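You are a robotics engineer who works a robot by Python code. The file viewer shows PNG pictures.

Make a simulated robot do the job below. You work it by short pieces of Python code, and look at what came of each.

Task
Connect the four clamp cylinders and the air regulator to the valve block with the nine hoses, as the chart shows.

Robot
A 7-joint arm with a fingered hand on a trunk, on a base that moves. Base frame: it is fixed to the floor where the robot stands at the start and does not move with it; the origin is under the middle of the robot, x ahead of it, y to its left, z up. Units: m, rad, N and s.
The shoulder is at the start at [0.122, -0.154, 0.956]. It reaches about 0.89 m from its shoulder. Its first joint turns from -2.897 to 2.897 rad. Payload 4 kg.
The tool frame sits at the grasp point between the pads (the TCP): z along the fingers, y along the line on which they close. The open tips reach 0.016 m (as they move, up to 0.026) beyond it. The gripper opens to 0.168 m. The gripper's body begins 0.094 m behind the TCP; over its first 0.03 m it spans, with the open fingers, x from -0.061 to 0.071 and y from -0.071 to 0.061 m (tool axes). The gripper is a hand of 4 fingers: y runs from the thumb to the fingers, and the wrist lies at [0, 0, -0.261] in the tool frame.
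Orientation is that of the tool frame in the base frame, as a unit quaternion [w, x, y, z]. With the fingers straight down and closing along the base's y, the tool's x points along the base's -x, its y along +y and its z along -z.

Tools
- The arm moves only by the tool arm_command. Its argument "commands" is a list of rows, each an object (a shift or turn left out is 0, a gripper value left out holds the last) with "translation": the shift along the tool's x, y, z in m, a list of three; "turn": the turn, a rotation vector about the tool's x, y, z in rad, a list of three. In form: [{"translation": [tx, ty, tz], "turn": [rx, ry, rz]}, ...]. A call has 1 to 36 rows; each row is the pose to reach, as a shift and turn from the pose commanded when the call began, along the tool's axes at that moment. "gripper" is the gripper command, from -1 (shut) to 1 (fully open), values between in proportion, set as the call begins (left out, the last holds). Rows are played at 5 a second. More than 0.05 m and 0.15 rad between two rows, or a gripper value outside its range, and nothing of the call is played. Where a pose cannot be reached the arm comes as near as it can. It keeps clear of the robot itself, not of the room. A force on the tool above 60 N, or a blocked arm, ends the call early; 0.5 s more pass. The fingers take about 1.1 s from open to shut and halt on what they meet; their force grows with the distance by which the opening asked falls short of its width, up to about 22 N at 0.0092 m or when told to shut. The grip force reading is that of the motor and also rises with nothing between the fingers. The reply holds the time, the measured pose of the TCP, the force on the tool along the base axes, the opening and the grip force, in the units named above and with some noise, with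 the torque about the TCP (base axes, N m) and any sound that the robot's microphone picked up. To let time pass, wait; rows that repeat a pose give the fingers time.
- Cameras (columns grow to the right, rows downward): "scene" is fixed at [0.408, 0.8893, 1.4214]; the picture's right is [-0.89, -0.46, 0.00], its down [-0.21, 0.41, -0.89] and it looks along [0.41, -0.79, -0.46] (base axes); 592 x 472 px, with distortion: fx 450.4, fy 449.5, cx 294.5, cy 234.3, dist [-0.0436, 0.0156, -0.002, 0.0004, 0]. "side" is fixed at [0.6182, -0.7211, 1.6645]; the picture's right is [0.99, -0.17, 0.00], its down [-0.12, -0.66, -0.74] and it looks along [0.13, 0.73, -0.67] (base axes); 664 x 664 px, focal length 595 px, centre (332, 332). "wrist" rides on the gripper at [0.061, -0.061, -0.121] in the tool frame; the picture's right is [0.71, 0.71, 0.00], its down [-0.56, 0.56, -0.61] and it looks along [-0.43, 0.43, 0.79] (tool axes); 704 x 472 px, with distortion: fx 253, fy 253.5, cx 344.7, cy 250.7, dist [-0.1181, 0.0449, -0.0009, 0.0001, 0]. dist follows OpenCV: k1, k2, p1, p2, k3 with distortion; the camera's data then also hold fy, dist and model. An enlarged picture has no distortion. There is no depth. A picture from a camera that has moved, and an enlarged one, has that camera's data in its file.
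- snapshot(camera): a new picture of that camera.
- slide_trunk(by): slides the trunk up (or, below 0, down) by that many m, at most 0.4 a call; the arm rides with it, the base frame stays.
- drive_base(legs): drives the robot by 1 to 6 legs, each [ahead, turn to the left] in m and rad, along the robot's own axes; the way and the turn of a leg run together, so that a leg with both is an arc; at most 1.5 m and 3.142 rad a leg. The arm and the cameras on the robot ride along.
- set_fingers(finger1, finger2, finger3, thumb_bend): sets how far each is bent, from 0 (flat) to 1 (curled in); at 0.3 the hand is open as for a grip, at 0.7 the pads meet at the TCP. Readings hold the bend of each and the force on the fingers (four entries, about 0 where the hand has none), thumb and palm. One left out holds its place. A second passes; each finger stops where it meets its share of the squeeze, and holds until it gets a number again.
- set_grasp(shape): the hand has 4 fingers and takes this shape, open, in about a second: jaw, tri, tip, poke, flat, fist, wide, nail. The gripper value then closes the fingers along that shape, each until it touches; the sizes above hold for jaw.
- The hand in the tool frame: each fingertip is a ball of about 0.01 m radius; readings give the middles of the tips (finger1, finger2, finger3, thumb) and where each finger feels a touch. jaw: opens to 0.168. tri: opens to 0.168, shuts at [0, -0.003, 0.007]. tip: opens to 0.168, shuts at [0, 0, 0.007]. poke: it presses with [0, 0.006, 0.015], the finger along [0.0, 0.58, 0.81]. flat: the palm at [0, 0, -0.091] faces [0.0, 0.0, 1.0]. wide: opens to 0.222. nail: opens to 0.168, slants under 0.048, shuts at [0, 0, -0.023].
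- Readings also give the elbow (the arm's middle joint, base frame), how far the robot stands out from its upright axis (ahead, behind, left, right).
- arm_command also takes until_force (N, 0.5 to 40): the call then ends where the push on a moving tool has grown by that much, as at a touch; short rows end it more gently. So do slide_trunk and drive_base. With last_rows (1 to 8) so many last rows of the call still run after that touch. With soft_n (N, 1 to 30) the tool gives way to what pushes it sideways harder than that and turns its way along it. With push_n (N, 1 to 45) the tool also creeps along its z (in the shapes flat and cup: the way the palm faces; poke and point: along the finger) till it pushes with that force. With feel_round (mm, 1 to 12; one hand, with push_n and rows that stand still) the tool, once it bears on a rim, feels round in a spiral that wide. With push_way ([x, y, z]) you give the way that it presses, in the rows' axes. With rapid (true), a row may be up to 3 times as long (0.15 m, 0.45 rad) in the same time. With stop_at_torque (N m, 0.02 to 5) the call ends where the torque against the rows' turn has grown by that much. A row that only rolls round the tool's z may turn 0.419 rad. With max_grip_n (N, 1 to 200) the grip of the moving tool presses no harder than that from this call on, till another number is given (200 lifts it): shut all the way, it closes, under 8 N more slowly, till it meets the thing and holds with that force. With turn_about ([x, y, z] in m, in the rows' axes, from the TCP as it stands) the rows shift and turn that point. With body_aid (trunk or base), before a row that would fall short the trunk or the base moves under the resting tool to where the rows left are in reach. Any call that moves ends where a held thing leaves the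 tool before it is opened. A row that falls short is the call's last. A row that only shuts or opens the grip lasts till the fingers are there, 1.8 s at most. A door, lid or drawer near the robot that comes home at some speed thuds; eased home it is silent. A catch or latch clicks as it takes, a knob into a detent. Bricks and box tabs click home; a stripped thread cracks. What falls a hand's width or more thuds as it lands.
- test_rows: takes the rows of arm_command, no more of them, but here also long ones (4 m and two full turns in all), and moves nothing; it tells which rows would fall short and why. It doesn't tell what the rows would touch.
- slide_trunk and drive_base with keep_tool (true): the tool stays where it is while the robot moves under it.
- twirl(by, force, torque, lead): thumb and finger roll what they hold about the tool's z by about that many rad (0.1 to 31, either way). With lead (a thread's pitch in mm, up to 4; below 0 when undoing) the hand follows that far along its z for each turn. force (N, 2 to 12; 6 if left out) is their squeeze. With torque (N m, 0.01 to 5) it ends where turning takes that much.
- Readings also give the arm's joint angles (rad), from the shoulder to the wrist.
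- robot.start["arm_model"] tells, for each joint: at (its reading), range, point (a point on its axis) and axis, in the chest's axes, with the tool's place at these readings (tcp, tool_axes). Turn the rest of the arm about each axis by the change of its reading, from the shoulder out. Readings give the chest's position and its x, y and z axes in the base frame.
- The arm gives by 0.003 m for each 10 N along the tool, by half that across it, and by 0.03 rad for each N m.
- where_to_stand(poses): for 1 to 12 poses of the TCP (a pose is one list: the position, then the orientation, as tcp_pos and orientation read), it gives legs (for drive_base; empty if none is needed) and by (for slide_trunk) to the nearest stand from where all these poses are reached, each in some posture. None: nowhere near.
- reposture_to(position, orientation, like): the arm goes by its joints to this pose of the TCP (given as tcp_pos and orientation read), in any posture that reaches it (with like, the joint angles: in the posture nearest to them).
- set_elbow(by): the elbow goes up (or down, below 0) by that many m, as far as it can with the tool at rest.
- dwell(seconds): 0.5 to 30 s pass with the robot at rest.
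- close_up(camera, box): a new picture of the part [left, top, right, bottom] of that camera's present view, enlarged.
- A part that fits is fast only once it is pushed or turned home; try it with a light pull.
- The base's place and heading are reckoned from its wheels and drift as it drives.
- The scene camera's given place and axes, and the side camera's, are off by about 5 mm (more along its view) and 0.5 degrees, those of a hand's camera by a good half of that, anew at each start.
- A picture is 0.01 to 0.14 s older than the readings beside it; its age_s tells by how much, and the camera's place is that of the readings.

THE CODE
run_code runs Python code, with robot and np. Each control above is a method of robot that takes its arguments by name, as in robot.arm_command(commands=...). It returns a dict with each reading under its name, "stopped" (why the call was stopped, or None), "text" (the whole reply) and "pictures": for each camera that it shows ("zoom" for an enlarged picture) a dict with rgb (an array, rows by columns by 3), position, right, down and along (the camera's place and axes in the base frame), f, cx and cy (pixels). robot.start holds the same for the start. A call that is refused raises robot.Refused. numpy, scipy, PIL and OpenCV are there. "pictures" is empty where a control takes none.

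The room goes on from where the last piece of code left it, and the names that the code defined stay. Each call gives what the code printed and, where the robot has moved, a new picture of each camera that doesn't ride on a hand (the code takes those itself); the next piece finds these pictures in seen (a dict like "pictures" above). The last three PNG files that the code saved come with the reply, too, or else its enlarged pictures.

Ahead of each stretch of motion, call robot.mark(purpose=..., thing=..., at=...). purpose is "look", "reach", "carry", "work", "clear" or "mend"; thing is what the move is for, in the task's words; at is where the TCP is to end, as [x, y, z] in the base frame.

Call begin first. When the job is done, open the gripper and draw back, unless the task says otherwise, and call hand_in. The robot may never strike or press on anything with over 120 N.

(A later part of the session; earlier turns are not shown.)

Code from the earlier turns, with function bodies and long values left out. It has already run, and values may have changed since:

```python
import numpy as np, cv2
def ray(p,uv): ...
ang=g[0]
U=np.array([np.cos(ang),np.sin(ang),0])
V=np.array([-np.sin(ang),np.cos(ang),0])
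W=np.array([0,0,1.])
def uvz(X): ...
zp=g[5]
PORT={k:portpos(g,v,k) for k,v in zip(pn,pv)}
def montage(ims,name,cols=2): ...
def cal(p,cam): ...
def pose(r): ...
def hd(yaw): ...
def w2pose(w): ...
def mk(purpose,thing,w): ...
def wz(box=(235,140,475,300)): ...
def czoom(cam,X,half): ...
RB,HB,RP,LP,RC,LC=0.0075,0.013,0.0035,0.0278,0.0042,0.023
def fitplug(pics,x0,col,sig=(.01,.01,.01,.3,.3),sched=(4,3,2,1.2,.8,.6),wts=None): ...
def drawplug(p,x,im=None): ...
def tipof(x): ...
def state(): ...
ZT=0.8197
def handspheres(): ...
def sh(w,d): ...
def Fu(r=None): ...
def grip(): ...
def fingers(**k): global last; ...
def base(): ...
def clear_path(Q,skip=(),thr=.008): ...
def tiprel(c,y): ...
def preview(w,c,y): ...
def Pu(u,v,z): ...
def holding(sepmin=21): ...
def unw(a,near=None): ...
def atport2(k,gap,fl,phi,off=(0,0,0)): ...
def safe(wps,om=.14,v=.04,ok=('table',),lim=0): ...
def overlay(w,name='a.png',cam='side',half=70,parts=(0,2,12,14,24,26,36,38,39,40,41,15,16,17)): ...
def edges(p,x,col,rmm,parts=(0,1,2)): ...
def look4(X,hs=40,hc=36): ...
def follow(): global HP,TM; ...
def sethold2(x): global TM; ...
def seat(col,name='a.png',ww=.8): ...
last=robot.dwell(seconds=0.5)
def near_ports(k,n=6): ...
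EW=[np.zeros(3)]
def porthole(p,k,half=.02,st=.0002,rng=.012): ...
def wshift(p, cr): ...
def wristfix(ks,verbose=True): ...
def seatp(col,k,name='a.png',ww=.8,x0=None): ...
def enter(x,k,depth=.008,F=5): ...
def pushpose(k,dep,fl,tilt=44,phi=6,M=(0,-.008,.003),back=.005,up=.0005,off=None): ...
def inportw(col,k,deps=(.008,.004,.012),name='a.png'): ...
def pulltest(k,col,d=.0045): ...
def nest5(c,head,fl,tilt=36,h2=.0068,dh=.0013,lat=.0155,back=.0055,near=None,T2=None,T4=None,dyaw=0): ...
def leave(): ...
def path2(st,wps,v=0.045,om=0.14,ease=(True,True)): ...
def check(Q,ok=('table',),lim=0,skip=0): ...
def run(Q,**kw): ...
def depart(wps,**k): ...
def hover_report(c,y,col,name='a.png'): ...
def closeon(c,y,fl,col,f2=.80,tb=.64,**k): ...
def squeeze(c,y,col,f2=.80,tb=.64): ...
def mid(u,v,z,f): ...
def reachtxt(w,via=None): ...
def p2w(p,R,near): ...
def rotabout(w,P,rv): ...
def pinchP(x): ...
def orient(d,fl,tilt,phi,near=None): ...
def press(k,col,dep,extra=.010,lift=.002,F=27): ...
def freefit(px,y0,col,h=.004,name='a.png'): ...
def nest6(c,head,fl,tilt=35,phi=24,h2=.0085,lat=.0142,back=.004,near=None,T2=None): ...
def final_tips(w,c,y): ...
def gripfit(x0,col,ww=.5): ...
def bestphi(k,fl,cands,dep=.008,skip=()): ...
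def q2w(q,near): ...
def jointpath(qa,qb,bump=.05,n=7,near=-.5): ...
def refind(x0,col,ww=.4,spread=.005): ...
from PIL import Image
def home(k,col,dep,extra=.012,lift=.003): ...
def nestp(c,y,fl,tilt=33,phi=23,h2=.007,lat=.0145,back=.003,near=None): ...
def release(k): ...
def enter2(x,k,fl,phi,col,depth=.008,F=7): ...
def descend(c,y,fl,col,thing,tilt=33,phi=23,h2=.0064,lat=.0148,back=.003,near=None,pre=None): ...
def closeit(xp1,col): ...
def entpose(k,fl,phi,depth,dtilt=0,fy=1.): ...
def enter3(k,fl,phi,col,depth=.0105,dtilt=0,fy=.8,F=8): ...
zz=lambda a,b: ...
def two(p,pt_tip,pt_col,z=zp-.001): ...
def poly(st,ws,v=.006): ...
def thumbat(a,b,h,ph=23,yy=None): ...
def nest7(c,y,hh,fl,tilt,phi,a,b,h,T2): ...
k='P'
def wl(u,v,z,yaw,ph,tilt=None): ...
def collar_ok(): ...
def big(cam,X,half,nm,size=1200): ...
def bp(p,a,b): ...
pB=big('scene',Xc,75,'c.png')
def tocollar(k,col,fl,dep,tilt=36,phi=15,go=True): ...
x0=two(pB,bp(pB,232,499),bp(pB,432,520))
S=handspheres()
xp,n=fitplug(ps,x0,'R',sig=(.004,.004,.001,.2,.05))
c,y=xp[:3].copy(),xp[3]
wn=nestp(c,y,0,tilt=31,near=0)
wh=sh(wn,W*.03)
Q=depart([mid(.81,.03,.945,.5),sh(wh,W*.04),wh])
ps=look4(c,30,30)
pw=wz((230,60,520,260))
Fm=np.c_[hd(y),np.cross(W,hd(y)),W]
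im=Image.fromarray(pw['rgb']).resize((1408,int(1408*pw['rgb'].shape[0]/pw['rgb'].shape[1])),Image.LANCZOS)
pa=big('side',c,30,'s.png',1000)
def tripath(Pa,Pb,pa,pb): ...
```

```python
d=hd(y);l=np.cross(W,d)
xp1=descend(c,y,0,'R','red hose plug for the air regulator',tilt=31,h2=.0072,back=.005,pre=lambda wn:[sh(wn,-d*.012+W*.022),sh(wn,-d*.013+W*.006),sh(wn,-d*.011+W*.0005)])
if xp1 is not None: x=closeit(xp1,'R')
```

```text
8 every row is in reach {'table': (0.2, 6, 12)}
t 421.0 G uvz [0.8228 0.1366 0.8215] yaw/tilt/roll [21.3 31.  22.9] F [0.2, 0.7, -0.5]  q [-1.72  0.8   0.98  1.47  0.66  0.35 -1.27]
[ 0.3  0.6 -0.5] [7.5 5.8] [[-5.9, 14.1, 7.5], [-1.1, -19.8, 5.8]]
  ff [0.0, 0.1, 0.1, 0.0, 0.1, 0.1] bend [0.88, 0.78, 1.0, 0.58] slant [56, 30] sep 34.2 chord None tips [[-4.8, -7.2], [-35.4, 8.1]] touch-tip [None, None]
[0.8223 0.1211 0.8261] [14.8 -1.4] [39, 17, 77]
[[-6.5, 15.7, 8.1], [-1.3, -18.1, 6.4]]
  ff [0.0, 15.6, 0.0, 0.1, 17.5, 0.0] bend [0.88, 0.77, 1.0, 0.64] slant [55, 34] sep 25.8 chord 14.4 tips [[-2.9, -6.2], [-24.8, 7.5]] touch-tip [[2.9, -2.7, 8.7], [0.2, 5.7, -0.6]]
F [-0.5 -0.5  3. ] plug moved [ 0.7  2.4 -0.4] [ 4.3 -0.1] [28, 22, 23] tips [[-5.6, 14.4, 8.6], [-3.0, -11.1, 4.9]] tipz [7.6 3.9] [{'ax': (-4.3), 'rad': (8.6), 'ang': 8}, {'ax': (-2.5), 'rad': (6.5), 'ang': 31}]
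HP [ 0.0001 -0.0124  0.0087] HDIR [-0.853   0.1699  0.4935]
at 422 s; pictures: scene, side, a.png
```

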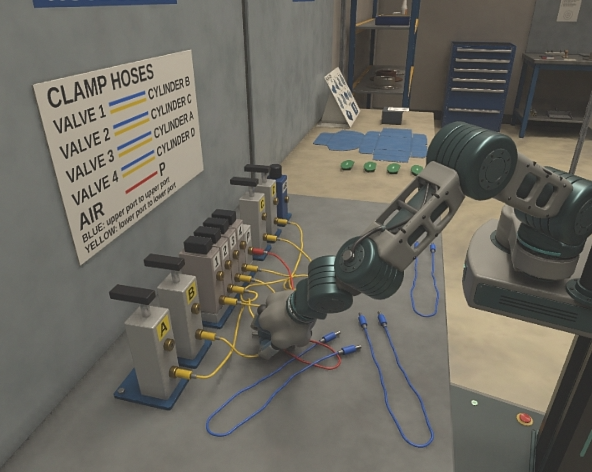

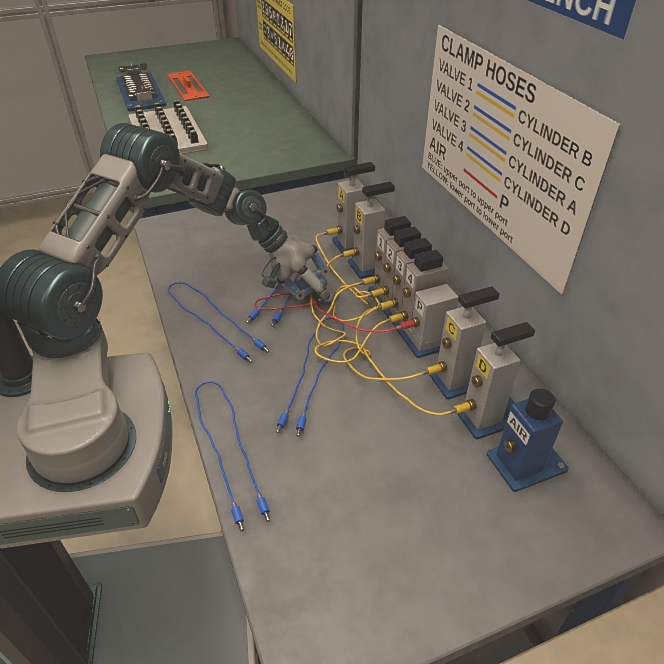

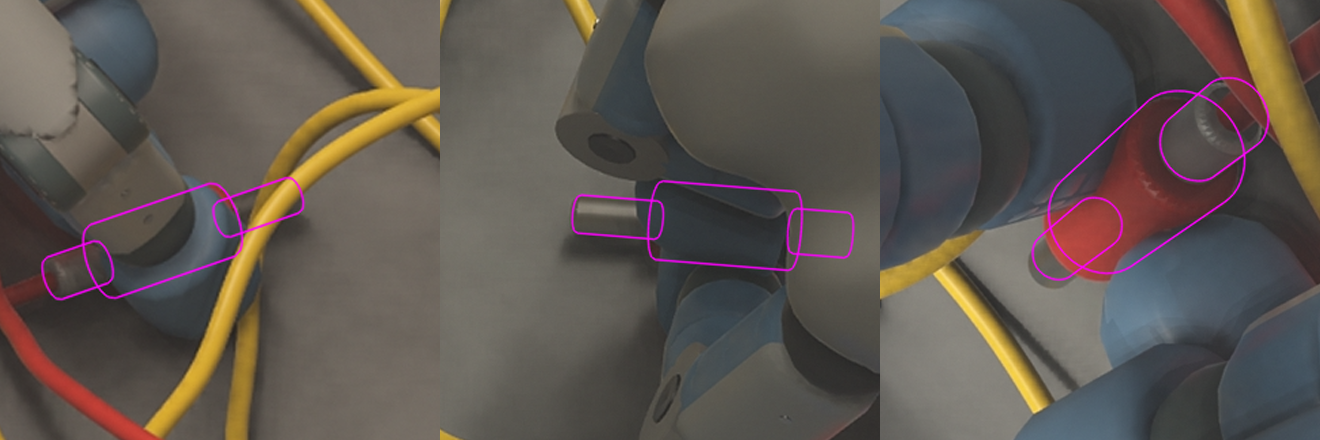

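```python
k='AIR';PHI=12
st=state();we=atport2(k,.012,0,PHI)
pre=[sh(st,W*.004+V*.001),sh(st,W*.014+V*.003-U*.002)]
ws=[wl(.815,.142,.875,18,19),wl(.81,.10,.915,-10,12),wl(.80,-.02,.925,-50,10),wl(.79,-.16,.92,-65,10)]
Q=pre+path2(pre[-1],ws,v=.028,om=.12)
Q2=path2(ws[-1],[wl(.79,-.30,.91,-62,10),wl(.82,-.41,.905,-35,11),wl(.85,-.40,.90,5,12),sh(we,-U*.015+W*.003),we],v=.028,om=.12)
if check(Q+Q2,skip=2):
    mk('carry','red hose plug to the air regulator',ws[-1])
    run(Q);grip()
    Xc=Pu(.78,.04,.84);pA=big('side',Xc,80,'s.png');pB=big('scene',Xc,75,'c.png')
```

```text
38 every row is in reach {}
t 426.7 G uvz [ 0.7903 -0.1608  0.9203] yaw/tilt/roll [-64.7  31.4  10.4] F [0.3, 0.5, -1.5]  q [-1.49  1.08  0.83  1.32  1.    0.9  -0.84]
  ff [0.0, 13.4, 0.0, 0.1, 12.3, 0.0] bend [0.88, 0.76, 1.0, 0.63] slant [54, 37] sep 25.0 chord 14.6 tips [[-0.8, -5.5], [-23.2, 5.7]] touch-tip [[2.8, -1.7, 10.1], [1.1, 6.8, 2.9]]
at 427 s; pictures: scene, side, s.png, c.png
```

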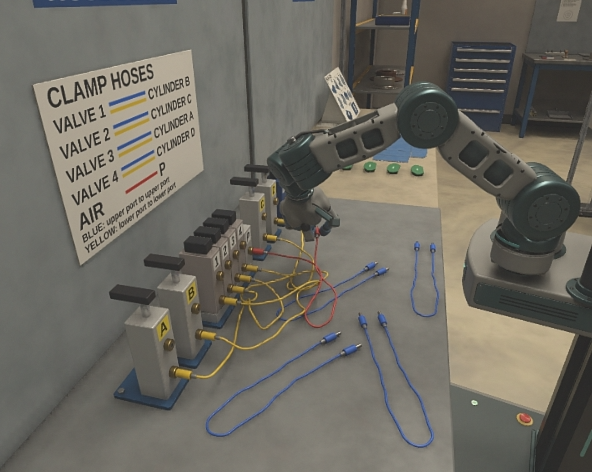

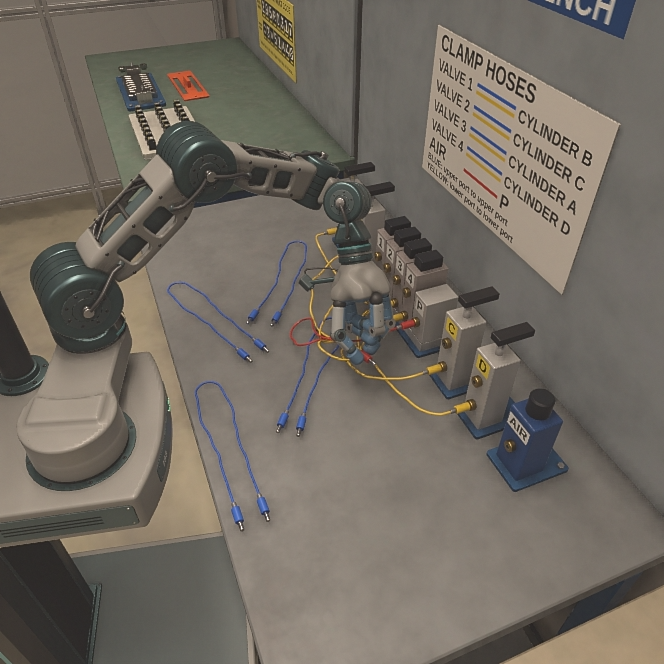

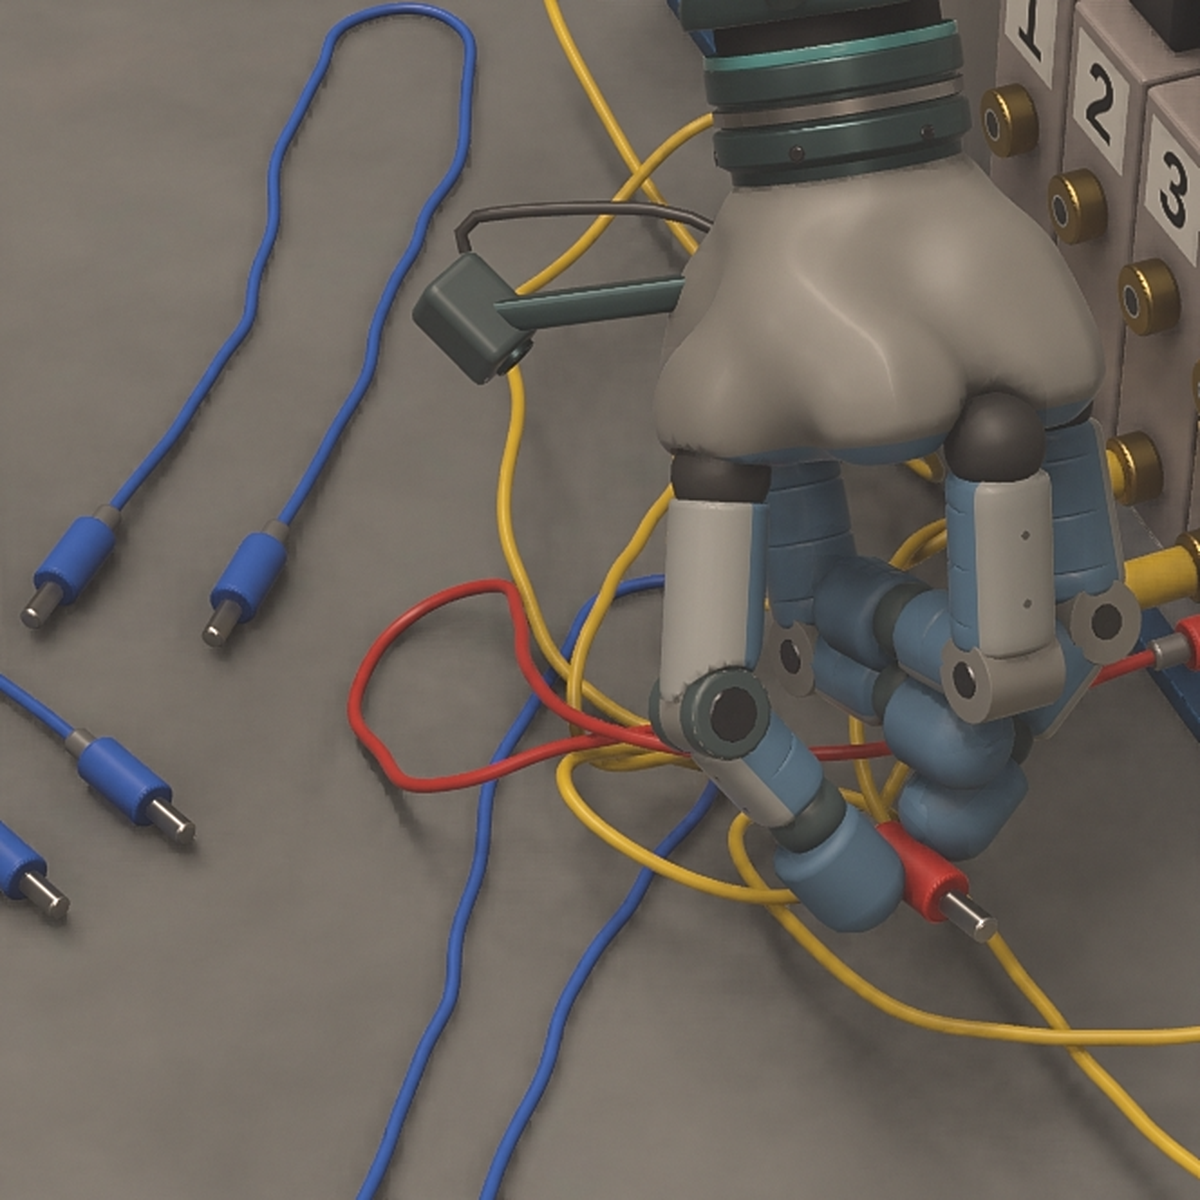

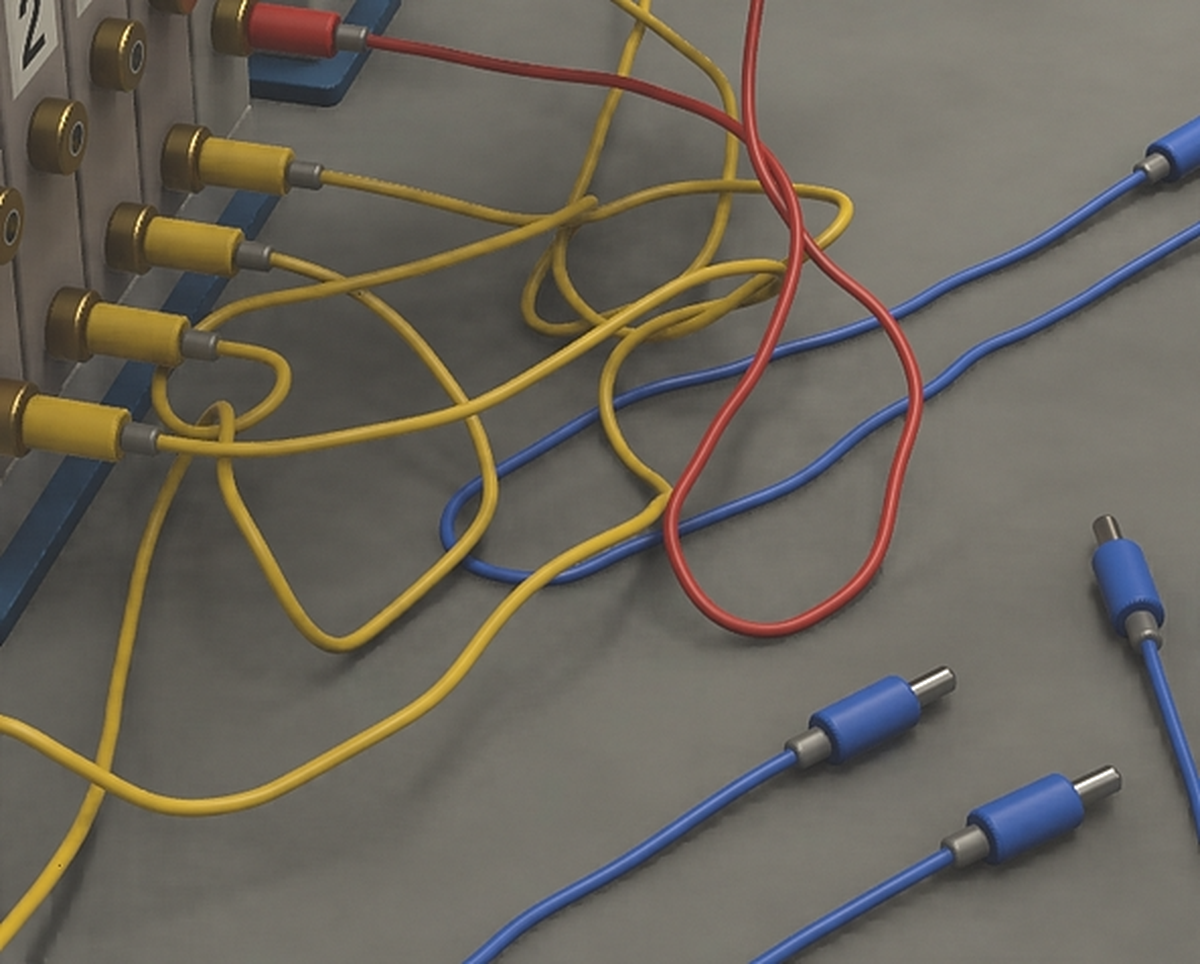

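```python
mk('carry','red hose plug to the air regulator',we)
run(Q2);grip()
if holding(): ps,x=seatp('R',k)
```

```text
t 431.1 G uvz [ 0.881  -0.3943  0.8916] yaw/tilt/roll [ 8.2 31.6 11.8] F [-0.4, 0.5, 0.1]  q [-1.22  1.68  0.76  1.49 -0.14  0.32 -2.05]
  ff [0.1, 13.3, 0.1, 0.0, 12.3, 0.0] bend [0.88, 0.76, 1.0, 0.63] slant [53, 37] sep 25.5 chord 12.9 tips [[0.2, -4.5], [-23.2, 5.7]] touch-tip [[3.2, -3.6, 9.4], [1.2, 7.2, 1.2]]
ports [] resid [] hand error uvz [0. 0. 0.] deg [0. 0. 0.]
[47, 19, 52] depth/left/up [-10.9   0.5   2.1] yaw/pitch [-5.8  7.8]
at 431 s; pictures: scene, side, a.png
```

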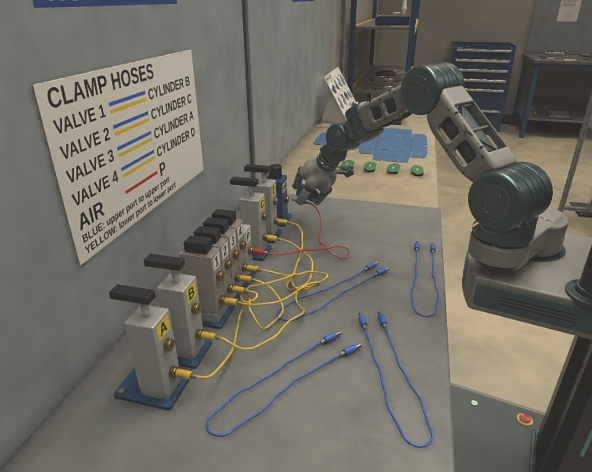

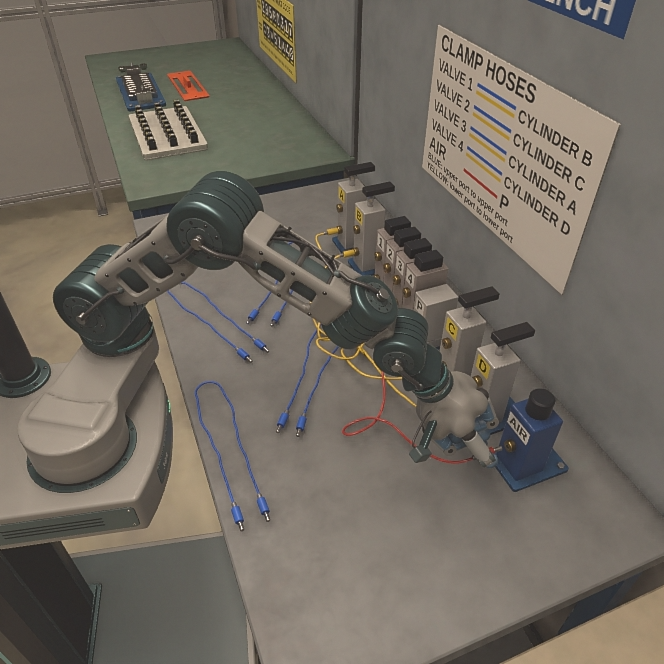

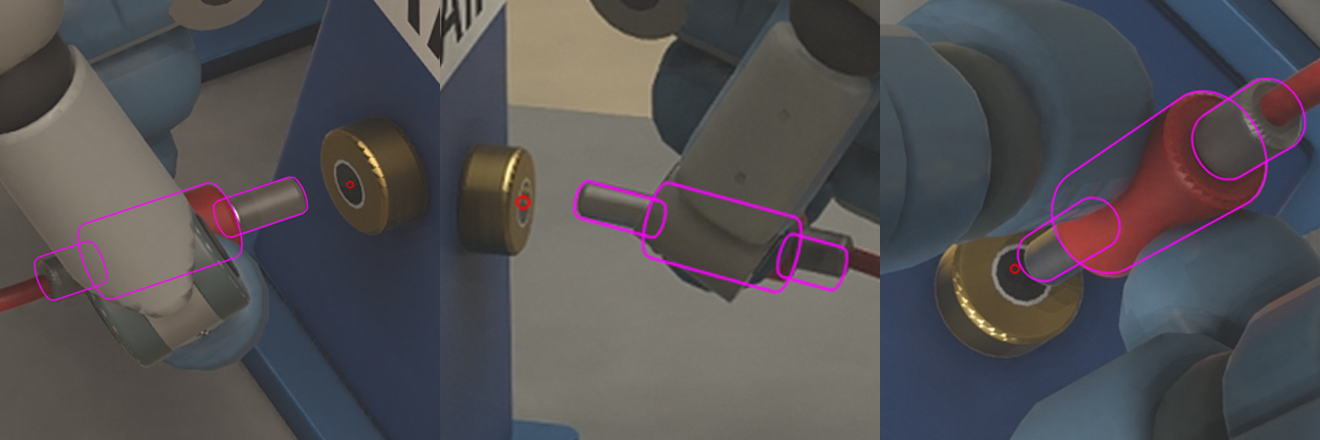

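```python
sethold2(np.r_[x[:3]-EW[0],x[3:]])
dep,x=enter3(k,0,PHI,'R',.0115,2.5,.8,F=9)
```

```text
7 every row is in reach {'AIR': (3.6, 6, 26)}
t 432.8 G uvz [ 0.9002 -0.3977  0.8903] yaw/tilt/roll [12.6 25.9 11.9] F [-5.0, 0.1, 0.4]  q [-1.11  1.54  0.8   1.36 -0.12  0.49 -2.11]
  ff [0.0, 14.9, 0.0, 0.0, 12.5, 0.0] bend [0.88, 0.76, 1.0, 0.63] slant [53, 37] sep 25.5 chord 14.7 tips [[0.2, -4.5], [-23.2, 5.7]] touch-tip [[2.3, -2.4, 9.9], [1.2, 6.5, 1.8]]
[-4.9  1.1  0.4]
ports [] resid [] hand error uvz [0. 0. 0.] deg [0. 0. 0.]
[19, 22, 54] depth/left/up [7.9 0.5 0.6] yaw/pitch [1.4 2.7]
at 433 s; pictures: scene, side, a.png
```

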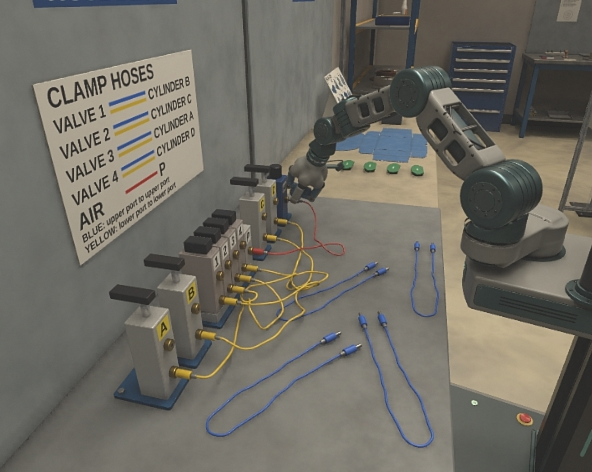

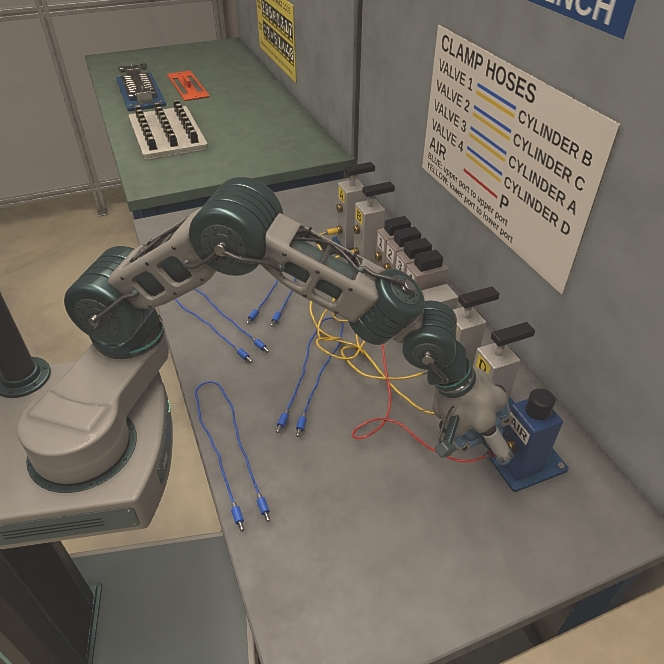

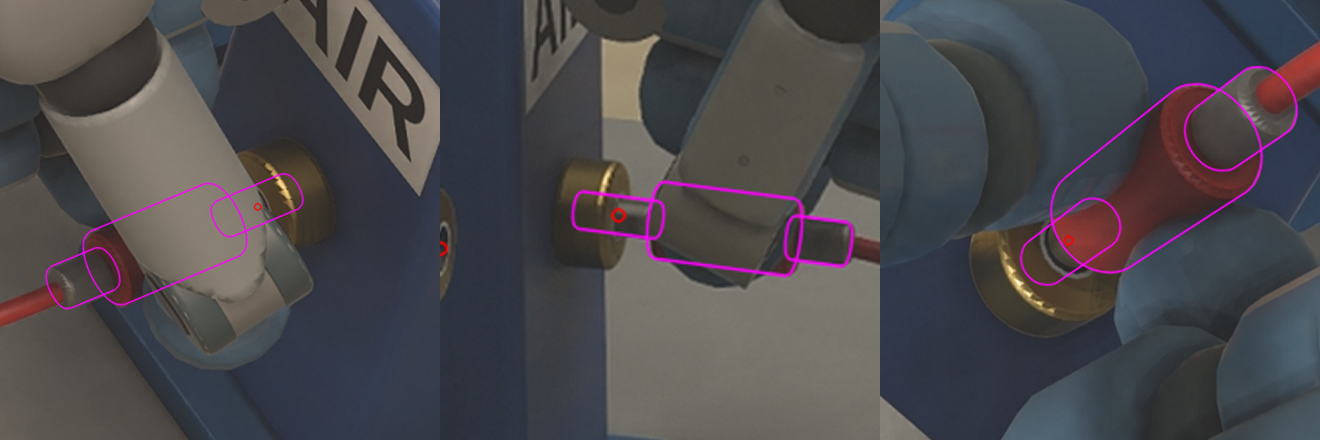

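```python
dep2=tocollar(k,'R',0,dep,35,15)
if dep2 is not None and collar_ok(): home(k,'R',dep2,lift=.003)
```

```text
end clearance {}
  ff [0.0, 2.5, 0.1, 0.1, 0.1, 0.1] bend [0.88, 0.74, 1.0, 0.6] slant [48, 33] sep 31.0 chord None tips [[0.6, 0.1], [-29.6, 7.0]] touch-tip [[1.2, -5.7, 5.8], None]
ports [] resid [] hand error uvz [0. 0. 0.] deg [0. 0. 0.]
[39, 18, 88] depth/left/up [ 8.4  0.  -0.7] yaw/pitch [2.8 1.1]
5 every row is in reach {}
t 435.6 G uvz [ 0.8855 -0.3969  0.8853] yaw/tilt/roll [14.6 35.1 15.4] F [-0.7, 0.6, 0.6]  q [-1.24  1.73  0.78  1.53 -0.19  0.19 -2.14]
[-0.6  0.7  0.6] pose error [ 0.4 -1.8  0.6] [[-18.5, 12.3, -0.6], [-18.3, -18.7, 0.3]]
  ff [0.0, 12.7, 0.1, 0.0, 13.9, 0.1] bend [0.88, 0.74, 1.0, 0.68] slant [46, 34] sep 22.2 chord 12.2 tips [[2.3, 1.1], [-18.4, 9.1]] touch-tip [[-1.0, -4.1, 3.7], [-4.6, 6.0, 0.8]]
[-2.8 -0.7  0.9]
ports [] resid [] hand error uvz [0. 0. 0.] deg [0. 0. 0.]
[34, 11, 24] depth/left/up [7.7 0.7 0. ] yaw/pitch [2.4 3.6]
[[-19.8, 9.7, 0.3], [-18.2, -12.4, -1.8]]
t 438.6 G uvz [ 0.8912 -0.4001  0.8892] yaw/tilt/roll [13.2 34.2 15.1] F [-24.3, 1.2, 1.5]  q [-1.21  1.68  0.78  1.5  -0.17  0.23 -2.12]
  >> ['heard: snap']
  ff [0.0, 20.4, 0.0, 0.0, 12.8, 0.0] bend [0.88, 0.74, 1.0, 0.67] slant [47, 35] sep 22.6 chord 12.2 tips [[2.4, 0.5], [-18.7, 8.5]] touch-tip [[-2.7, -3.7, 6.6], [-3.4, 5.4, 1.0]]
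[-23.5   6.2   1.5]
ports [] resid [] hand error uvz [0. 0. 0.] deg [0. 0. 0.]
[32, 9, 30] depth/left/up [14.4  1.6 -0.4] yaw/pitch [ 5.5 -0.9]
[[-19.0, 11.8, 2.4], [-17.5, -10.6, 0.4]]
pull [4.1 0.7 0.4] [0.0, 9.3, 0.1, 0.0, 8.2, 0.0] None
ports [] resid [] hand error uvz [0. 0. 0.] deg [0. 0. 0.]
[33, 7, 23] depth/left/up [14.5  1.8 -0.8] yaw/pitch [ 4.3 -0.6]
DONE AIR 10
at 440 s; pictures: scene, side, a.png
```

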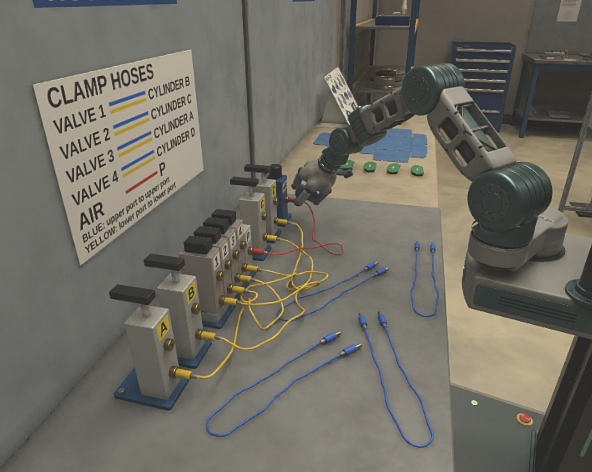

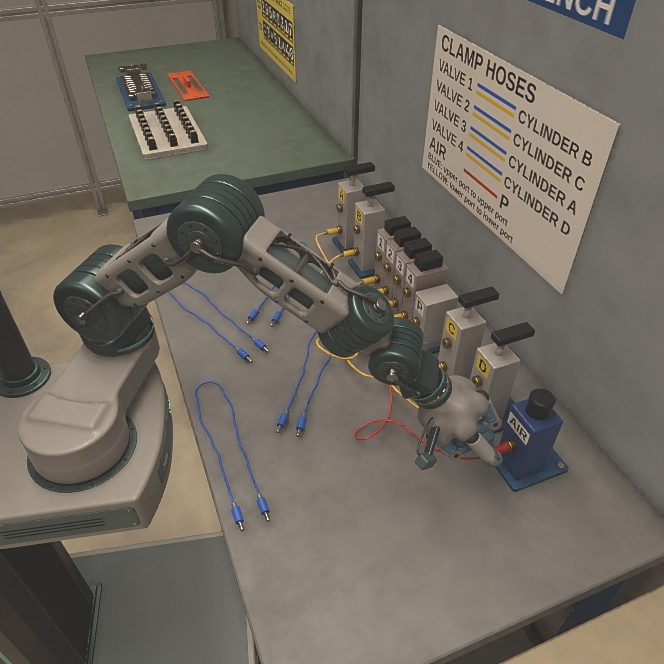

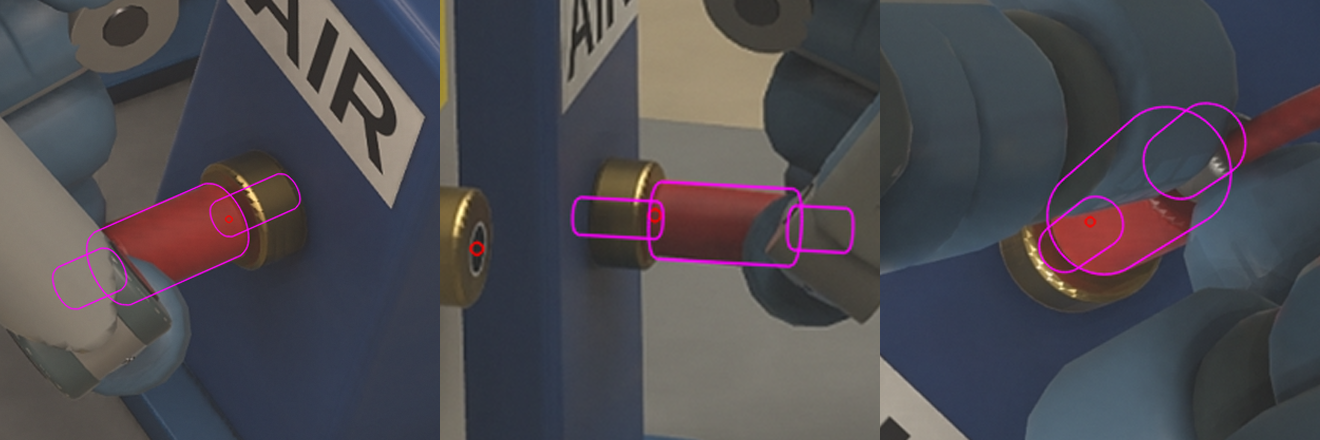

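```python
pS=cal(robot.snapshot(camera='side')['pictures']['side'],'side')
xa=freefit((282,420),-115,'B',0.0,'b.png');xp=freefit((300,424),-103,'B',0.0,'c.png')
c,y=xp[:3].copy(),xp[3];c[2]=zp;d=hd(y);l=np.cross(W,d);Fm=np.c_[d,l,W]
print('neighbour',((xa[:3]-c)@Fm*1e3).round(1),((tipof(xa)-c)@Fm*1e3).round(1))
wn=nestp(c,y,0,near=-1.6);wh=sh(wn,W*.025);overlay(wn,'a.png')
st=state();we=wh
Q=depart([mid(.76,-.33,.94,.4),mid(.67,-.23,.90,.95),wh]);print(check(Q+[wn],skip=2))
```

```text
[ 0.6189 -0.1708  0.8258] [-116.1   -0.1] [115, 69] over bench -1.0
[ 0.6471 -0.1906  0.8258] [-111.   -0.] [118, 71] over bench -1.0
neighbour [ -1.2 -34.4  -1. ] [ 26.4 -36.9  -1. ]
22 every row is in reach {'table': (-7.7, 21, 12)}
True
at 440 s; pictures: scene, side, b.png, c.png, a.png
```

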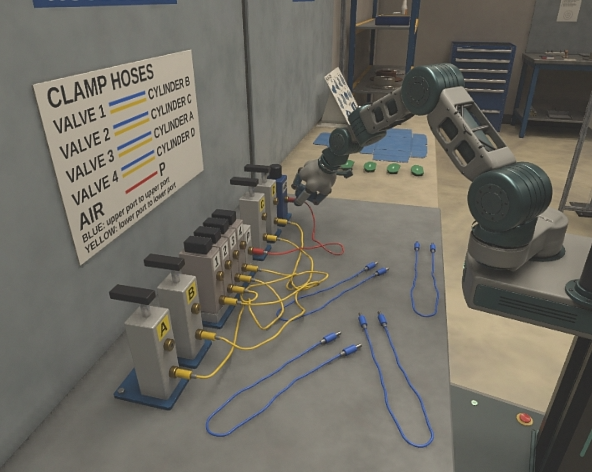

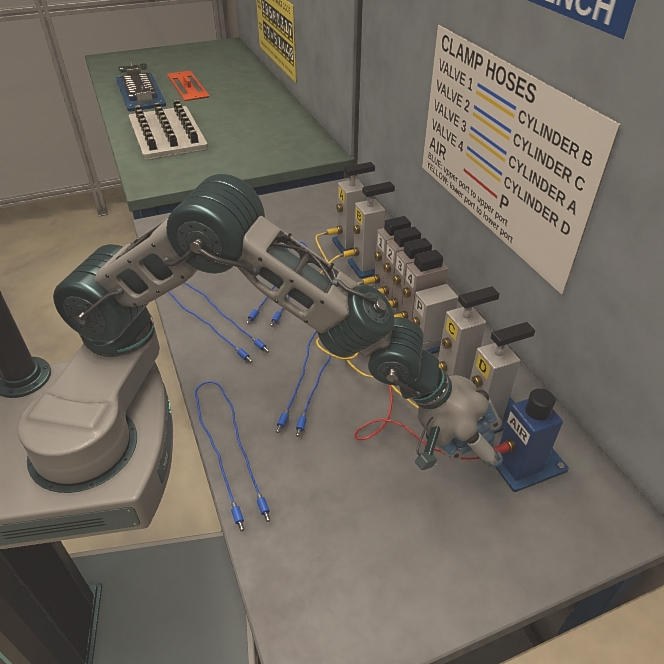

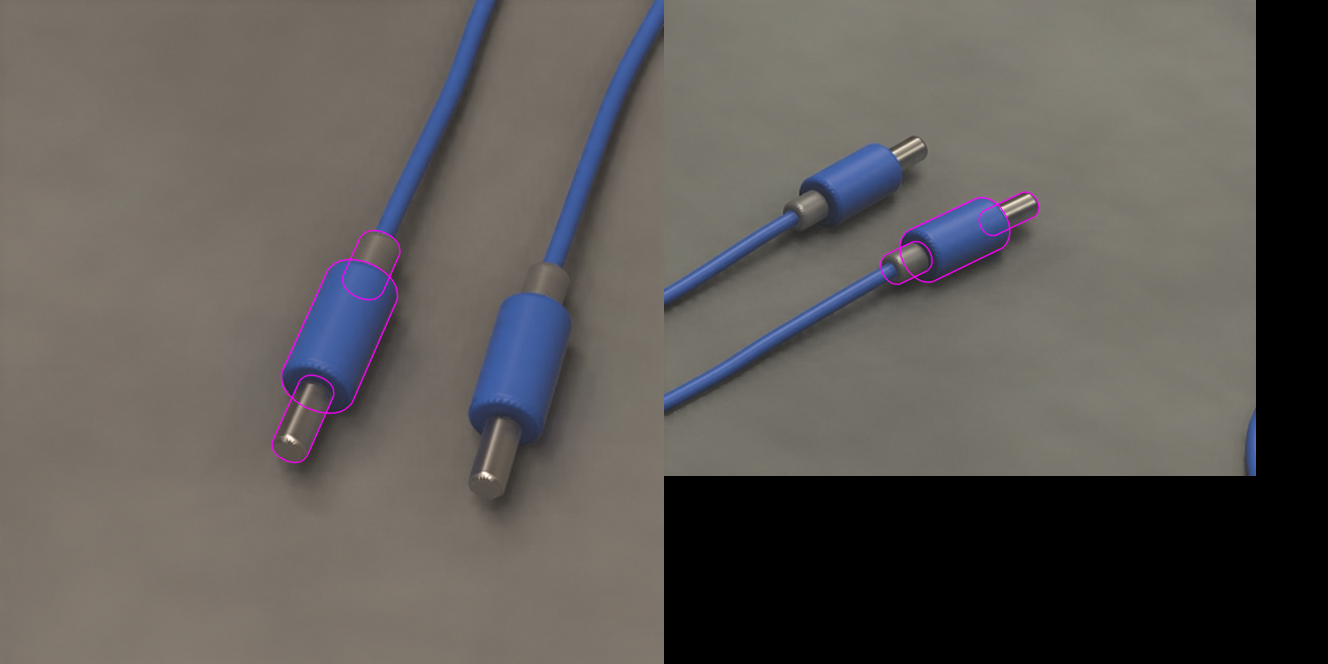

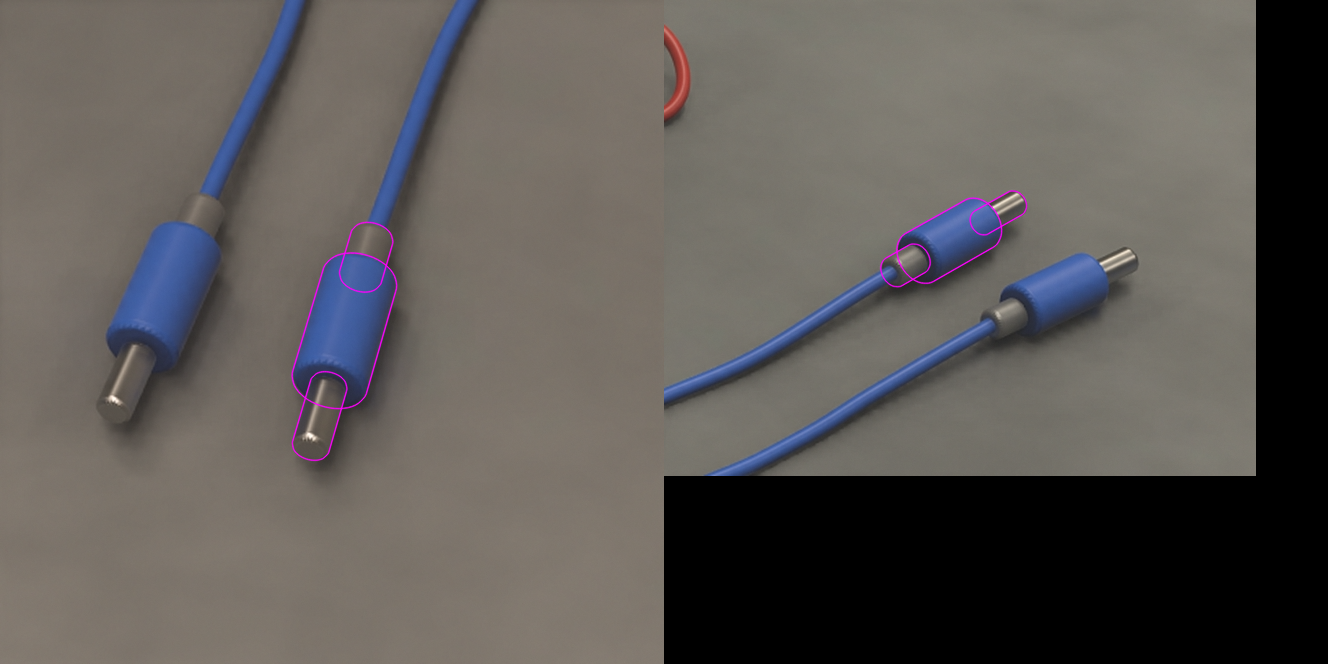

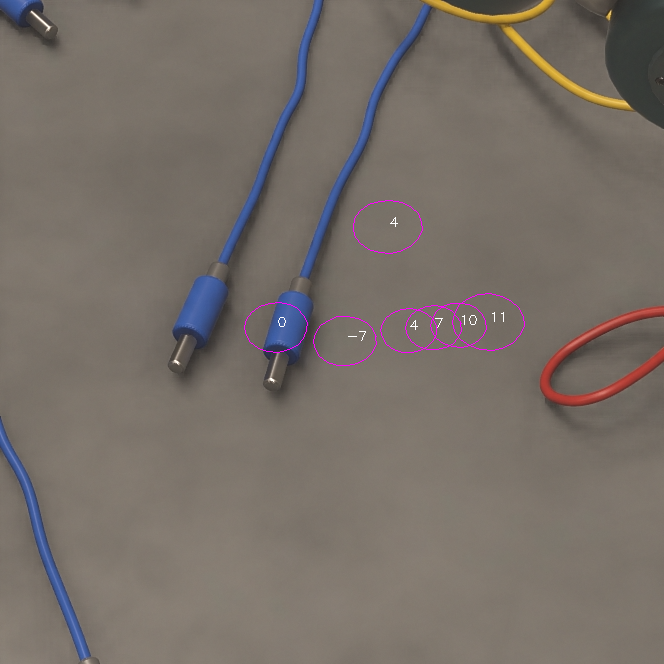

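```python
release(k)
st=state();we=wh
Q=depart([mid(.76,-.33,.94,.4),mid(.67,-.23,.90,.95),wh])
if check(Q,skip=2):
    mk('reach','blue hose plug for cylinder D upper port',wh);run(Q)
    fingers(finger2=.82,thumb_bend=.585)
    ps,x=hover_report(c,y,'B','b.png');preview(wn,c,y)
    if np.linalg.norm((x[:3]-c)[:2])<.002:
        xp1=descend(c,y,0,'B','blue hose plug for cylinder D upper port',h2=.0068,lat=.0158,back=.004)
        if xp1 is not None: x=closeit(xp1,'B')
```

```text
ff [0.0, 1.2, 0.0, 0.0, 0.0, 0.0] bend [0.88, 0.74, 1.0, 0.56] slant [46, 32] sep 38.9 chord None tips [[2.0, 1.0], [-36.6, 5.4]] touch-tip [[1.1, -7.3, 3.6], None]
21 every row is in reach {}
t 446.2 G uvz [ 0.6569 -0.2043  0.8479] yaw/tilt/roll [-104.3   33.3   23.4] F [0.4, 0.2, 0.3]  q [-1.38  1.2   1.09  1.24  1.19  1.24 -0.53]
  ff [0.0, 0.1, 0.1, 0.0, 0.0, 0.1] bend [0.88, 0.78, 1.0, 0.58] slant [56, 30] sep 33.4 chord None tips [[-5.0, -6.5], [-35.4, 7.3]] touch-tip [None, None]
plug moved [ 0.0076  0.0119 -0.925 ] -0.0 [84, 52, 62] tips [[-3.0, 15.8, 32.5], [1.5, -17.3, 32.0]]
tips [[-4.3, 14.5, 7.7], [0.1, -18.6, 7.1]] knuckles [[-57.0, 27.0, 10.0], [-17.0, 73.0, 18.0], [8.0, 34.0, 53.0], [-31.0, -30.0, 58.0]] low 1.2 12
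6 every row is in reach {'table': (0.3, 4, 12)}
t 449.1 G uvz [ 0.6584 -0.2019  0.8229] yaw/tilt/roll [-105.1   33.    22.8] F [0.0, -0.1, -0.4]  q [-1.42  1.25  1.16  1.18  1.13  1.23 -0.47]
[-0.  -0.1 -0.4] [7.8 7.2] [[-5.1, 15.4, 7.8], [-0.9, -17.7, 7.2]]
  ff [0.0, 0.0, 0.0, 0.0, 0.0, 0.1] bend [0.88, 0.78, 1.0, 0.58] slant [56, 30] sep 33.4 chord None tips [[-5.0, -6.5], [-35.4, 7.3]] touch-tip [None, None]
lowered [-0.1  0.2  0. ] [5.2 4.6]
[ 0.6473 -0.1909  0.8258] [-111.5    0.4] [97, 29, 31]
[[-4.5, 15.4, 6.2], [-0.0, -17.7, 5.5]]
  ff [0.1, 12.4, 0.1, 0.1, 21.3, 0.1] bend [0.88, 0.78, 1.0, 0.63] slant [55, 33] sep 26.5 chord 19.3 tips [[-3.5, -6.4], [-25.5, 8.4]] touch-tip [[1.2, -2.8, 9.0], [3.2, 2.2, 3.2]]
F [-1.5  1.6  6.1] plug moved [ 1.5 -2.1  1.2] [6.4 2.1] [54, 13, 36] tips [[-4.4, 13.7, 7.4], [-1.1, -12.4, 3.6]] tipz [7.7 3.9] [{'ax': (-1.4), 'rad': (7.6), 'ang': 6}, {'ax': (-1.8), 'rad': (11.7), 'ang': -6}]
HP [ 0.0006 -0.0127  0.0069] HDIR [-0.8592  0.1961  0.4726]
at 451 s; pictures: scene, side, b.png, a.png
```

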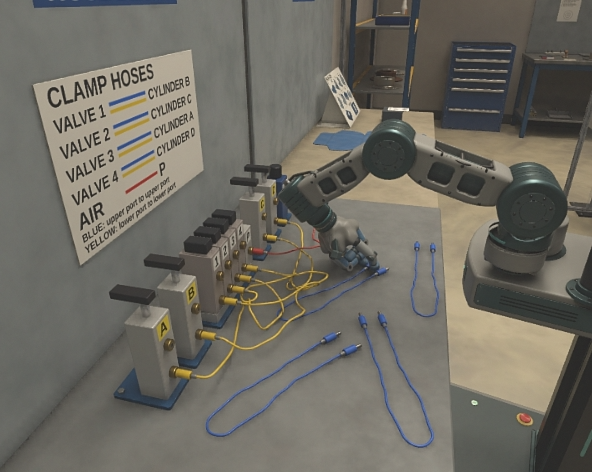

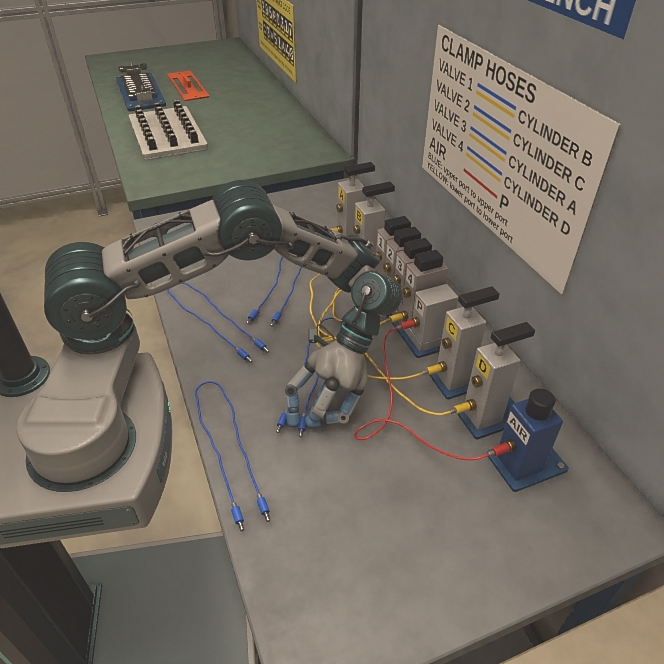

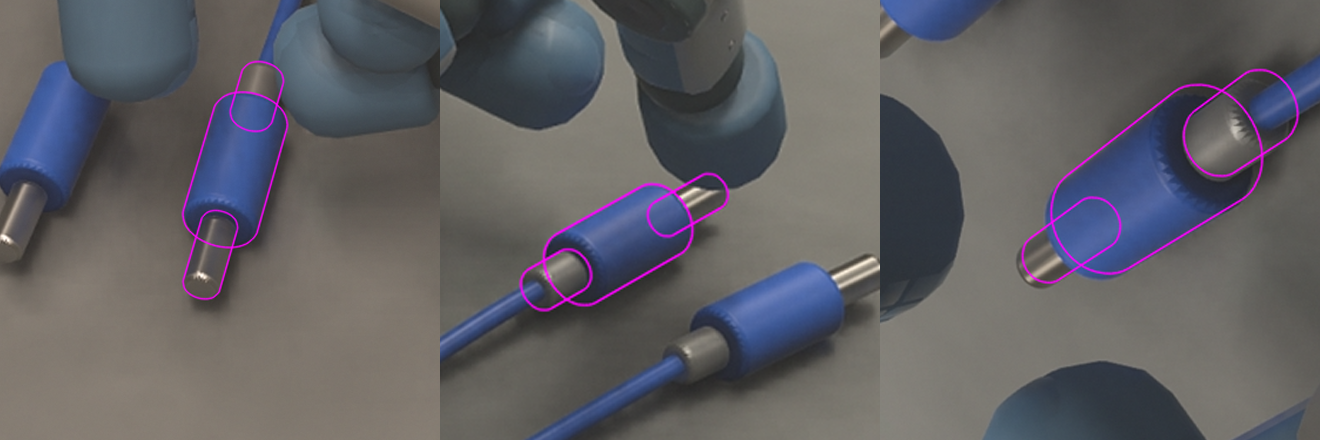

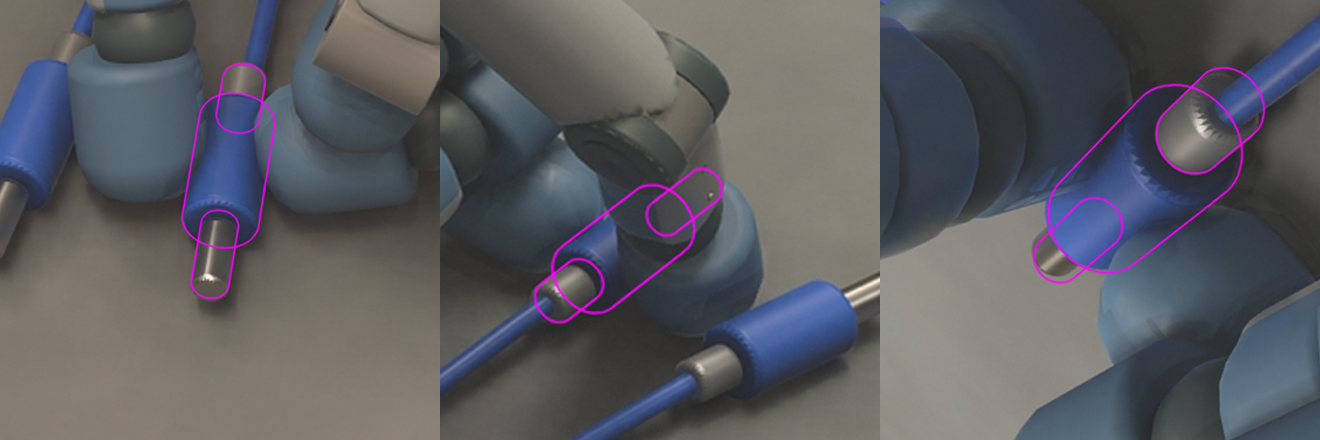

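```python
k='Du';PHI=14;bestphi(k,0,[6,14])
def aim(k,fl,PHI,gap=.012,dyaw=3):
    w=atport2(k,gap,fl,PHI);p_,R_=w2pose(w);return rotabout(w,PORT[k]-U*(gap+LP),W*np.radians(dyaw)*(-1)**fl)
st=state();we=aim(k,0,PHI)
pre=[sh(st,W*.004),sh(st,W*.014)]
ws=[wl(.665,-.21,.875,-100,19),wl(.72,-.255,.92,-55,14),wl(.80,-.29,.945,-5,14),sh(we,-U*.022+W*.005),we]
Q=pre+path2(pre[-1],ws,v=.033,om=.13)
if check(Q,skip=2):
    mk('carry','blue hose plug to cylinder D upper port',we)
    run(Q);grip()
    if holding(): ps,x=seatp('B',k)
```

```text
6 [ 3.6 29.7] {}
14 [ 7.6 30.5] {}
22 every row is in reach {}
t 455.5 G uvz [ 0.8822 -0.2847  0.9268] yaw/tilt/roll [10.7 30.3 13.9] F [-0.2, 0.3, -0.2]  q [-1.59  1.78  0.71  1.44  0.04  0.42 -1.92]
  ff [0.0, 14.7, 0.0, 0.0, 13.2, 0.0] bend [0.88, 0.75, 1.0, 0.63] slant [52, 38] sep 24.3 chord 14.2 tips [[1.4, -3.3], [-21.3, 5.4]] touch-tip [[3.1, -2.6, 8.5], [2.0, 6.1, 1.6]]
ports ['Du'] resid [0.] hand error uvz [-0.7 -0.  -1.4] deg [ 0.    0.01 -0.  ]
[46, 29, 60] depth/left/up [-11.    1.1  -3.1] yaw/pitch [-5.1  3.8]
at 456 s; pictures: scene, side, a.png
```

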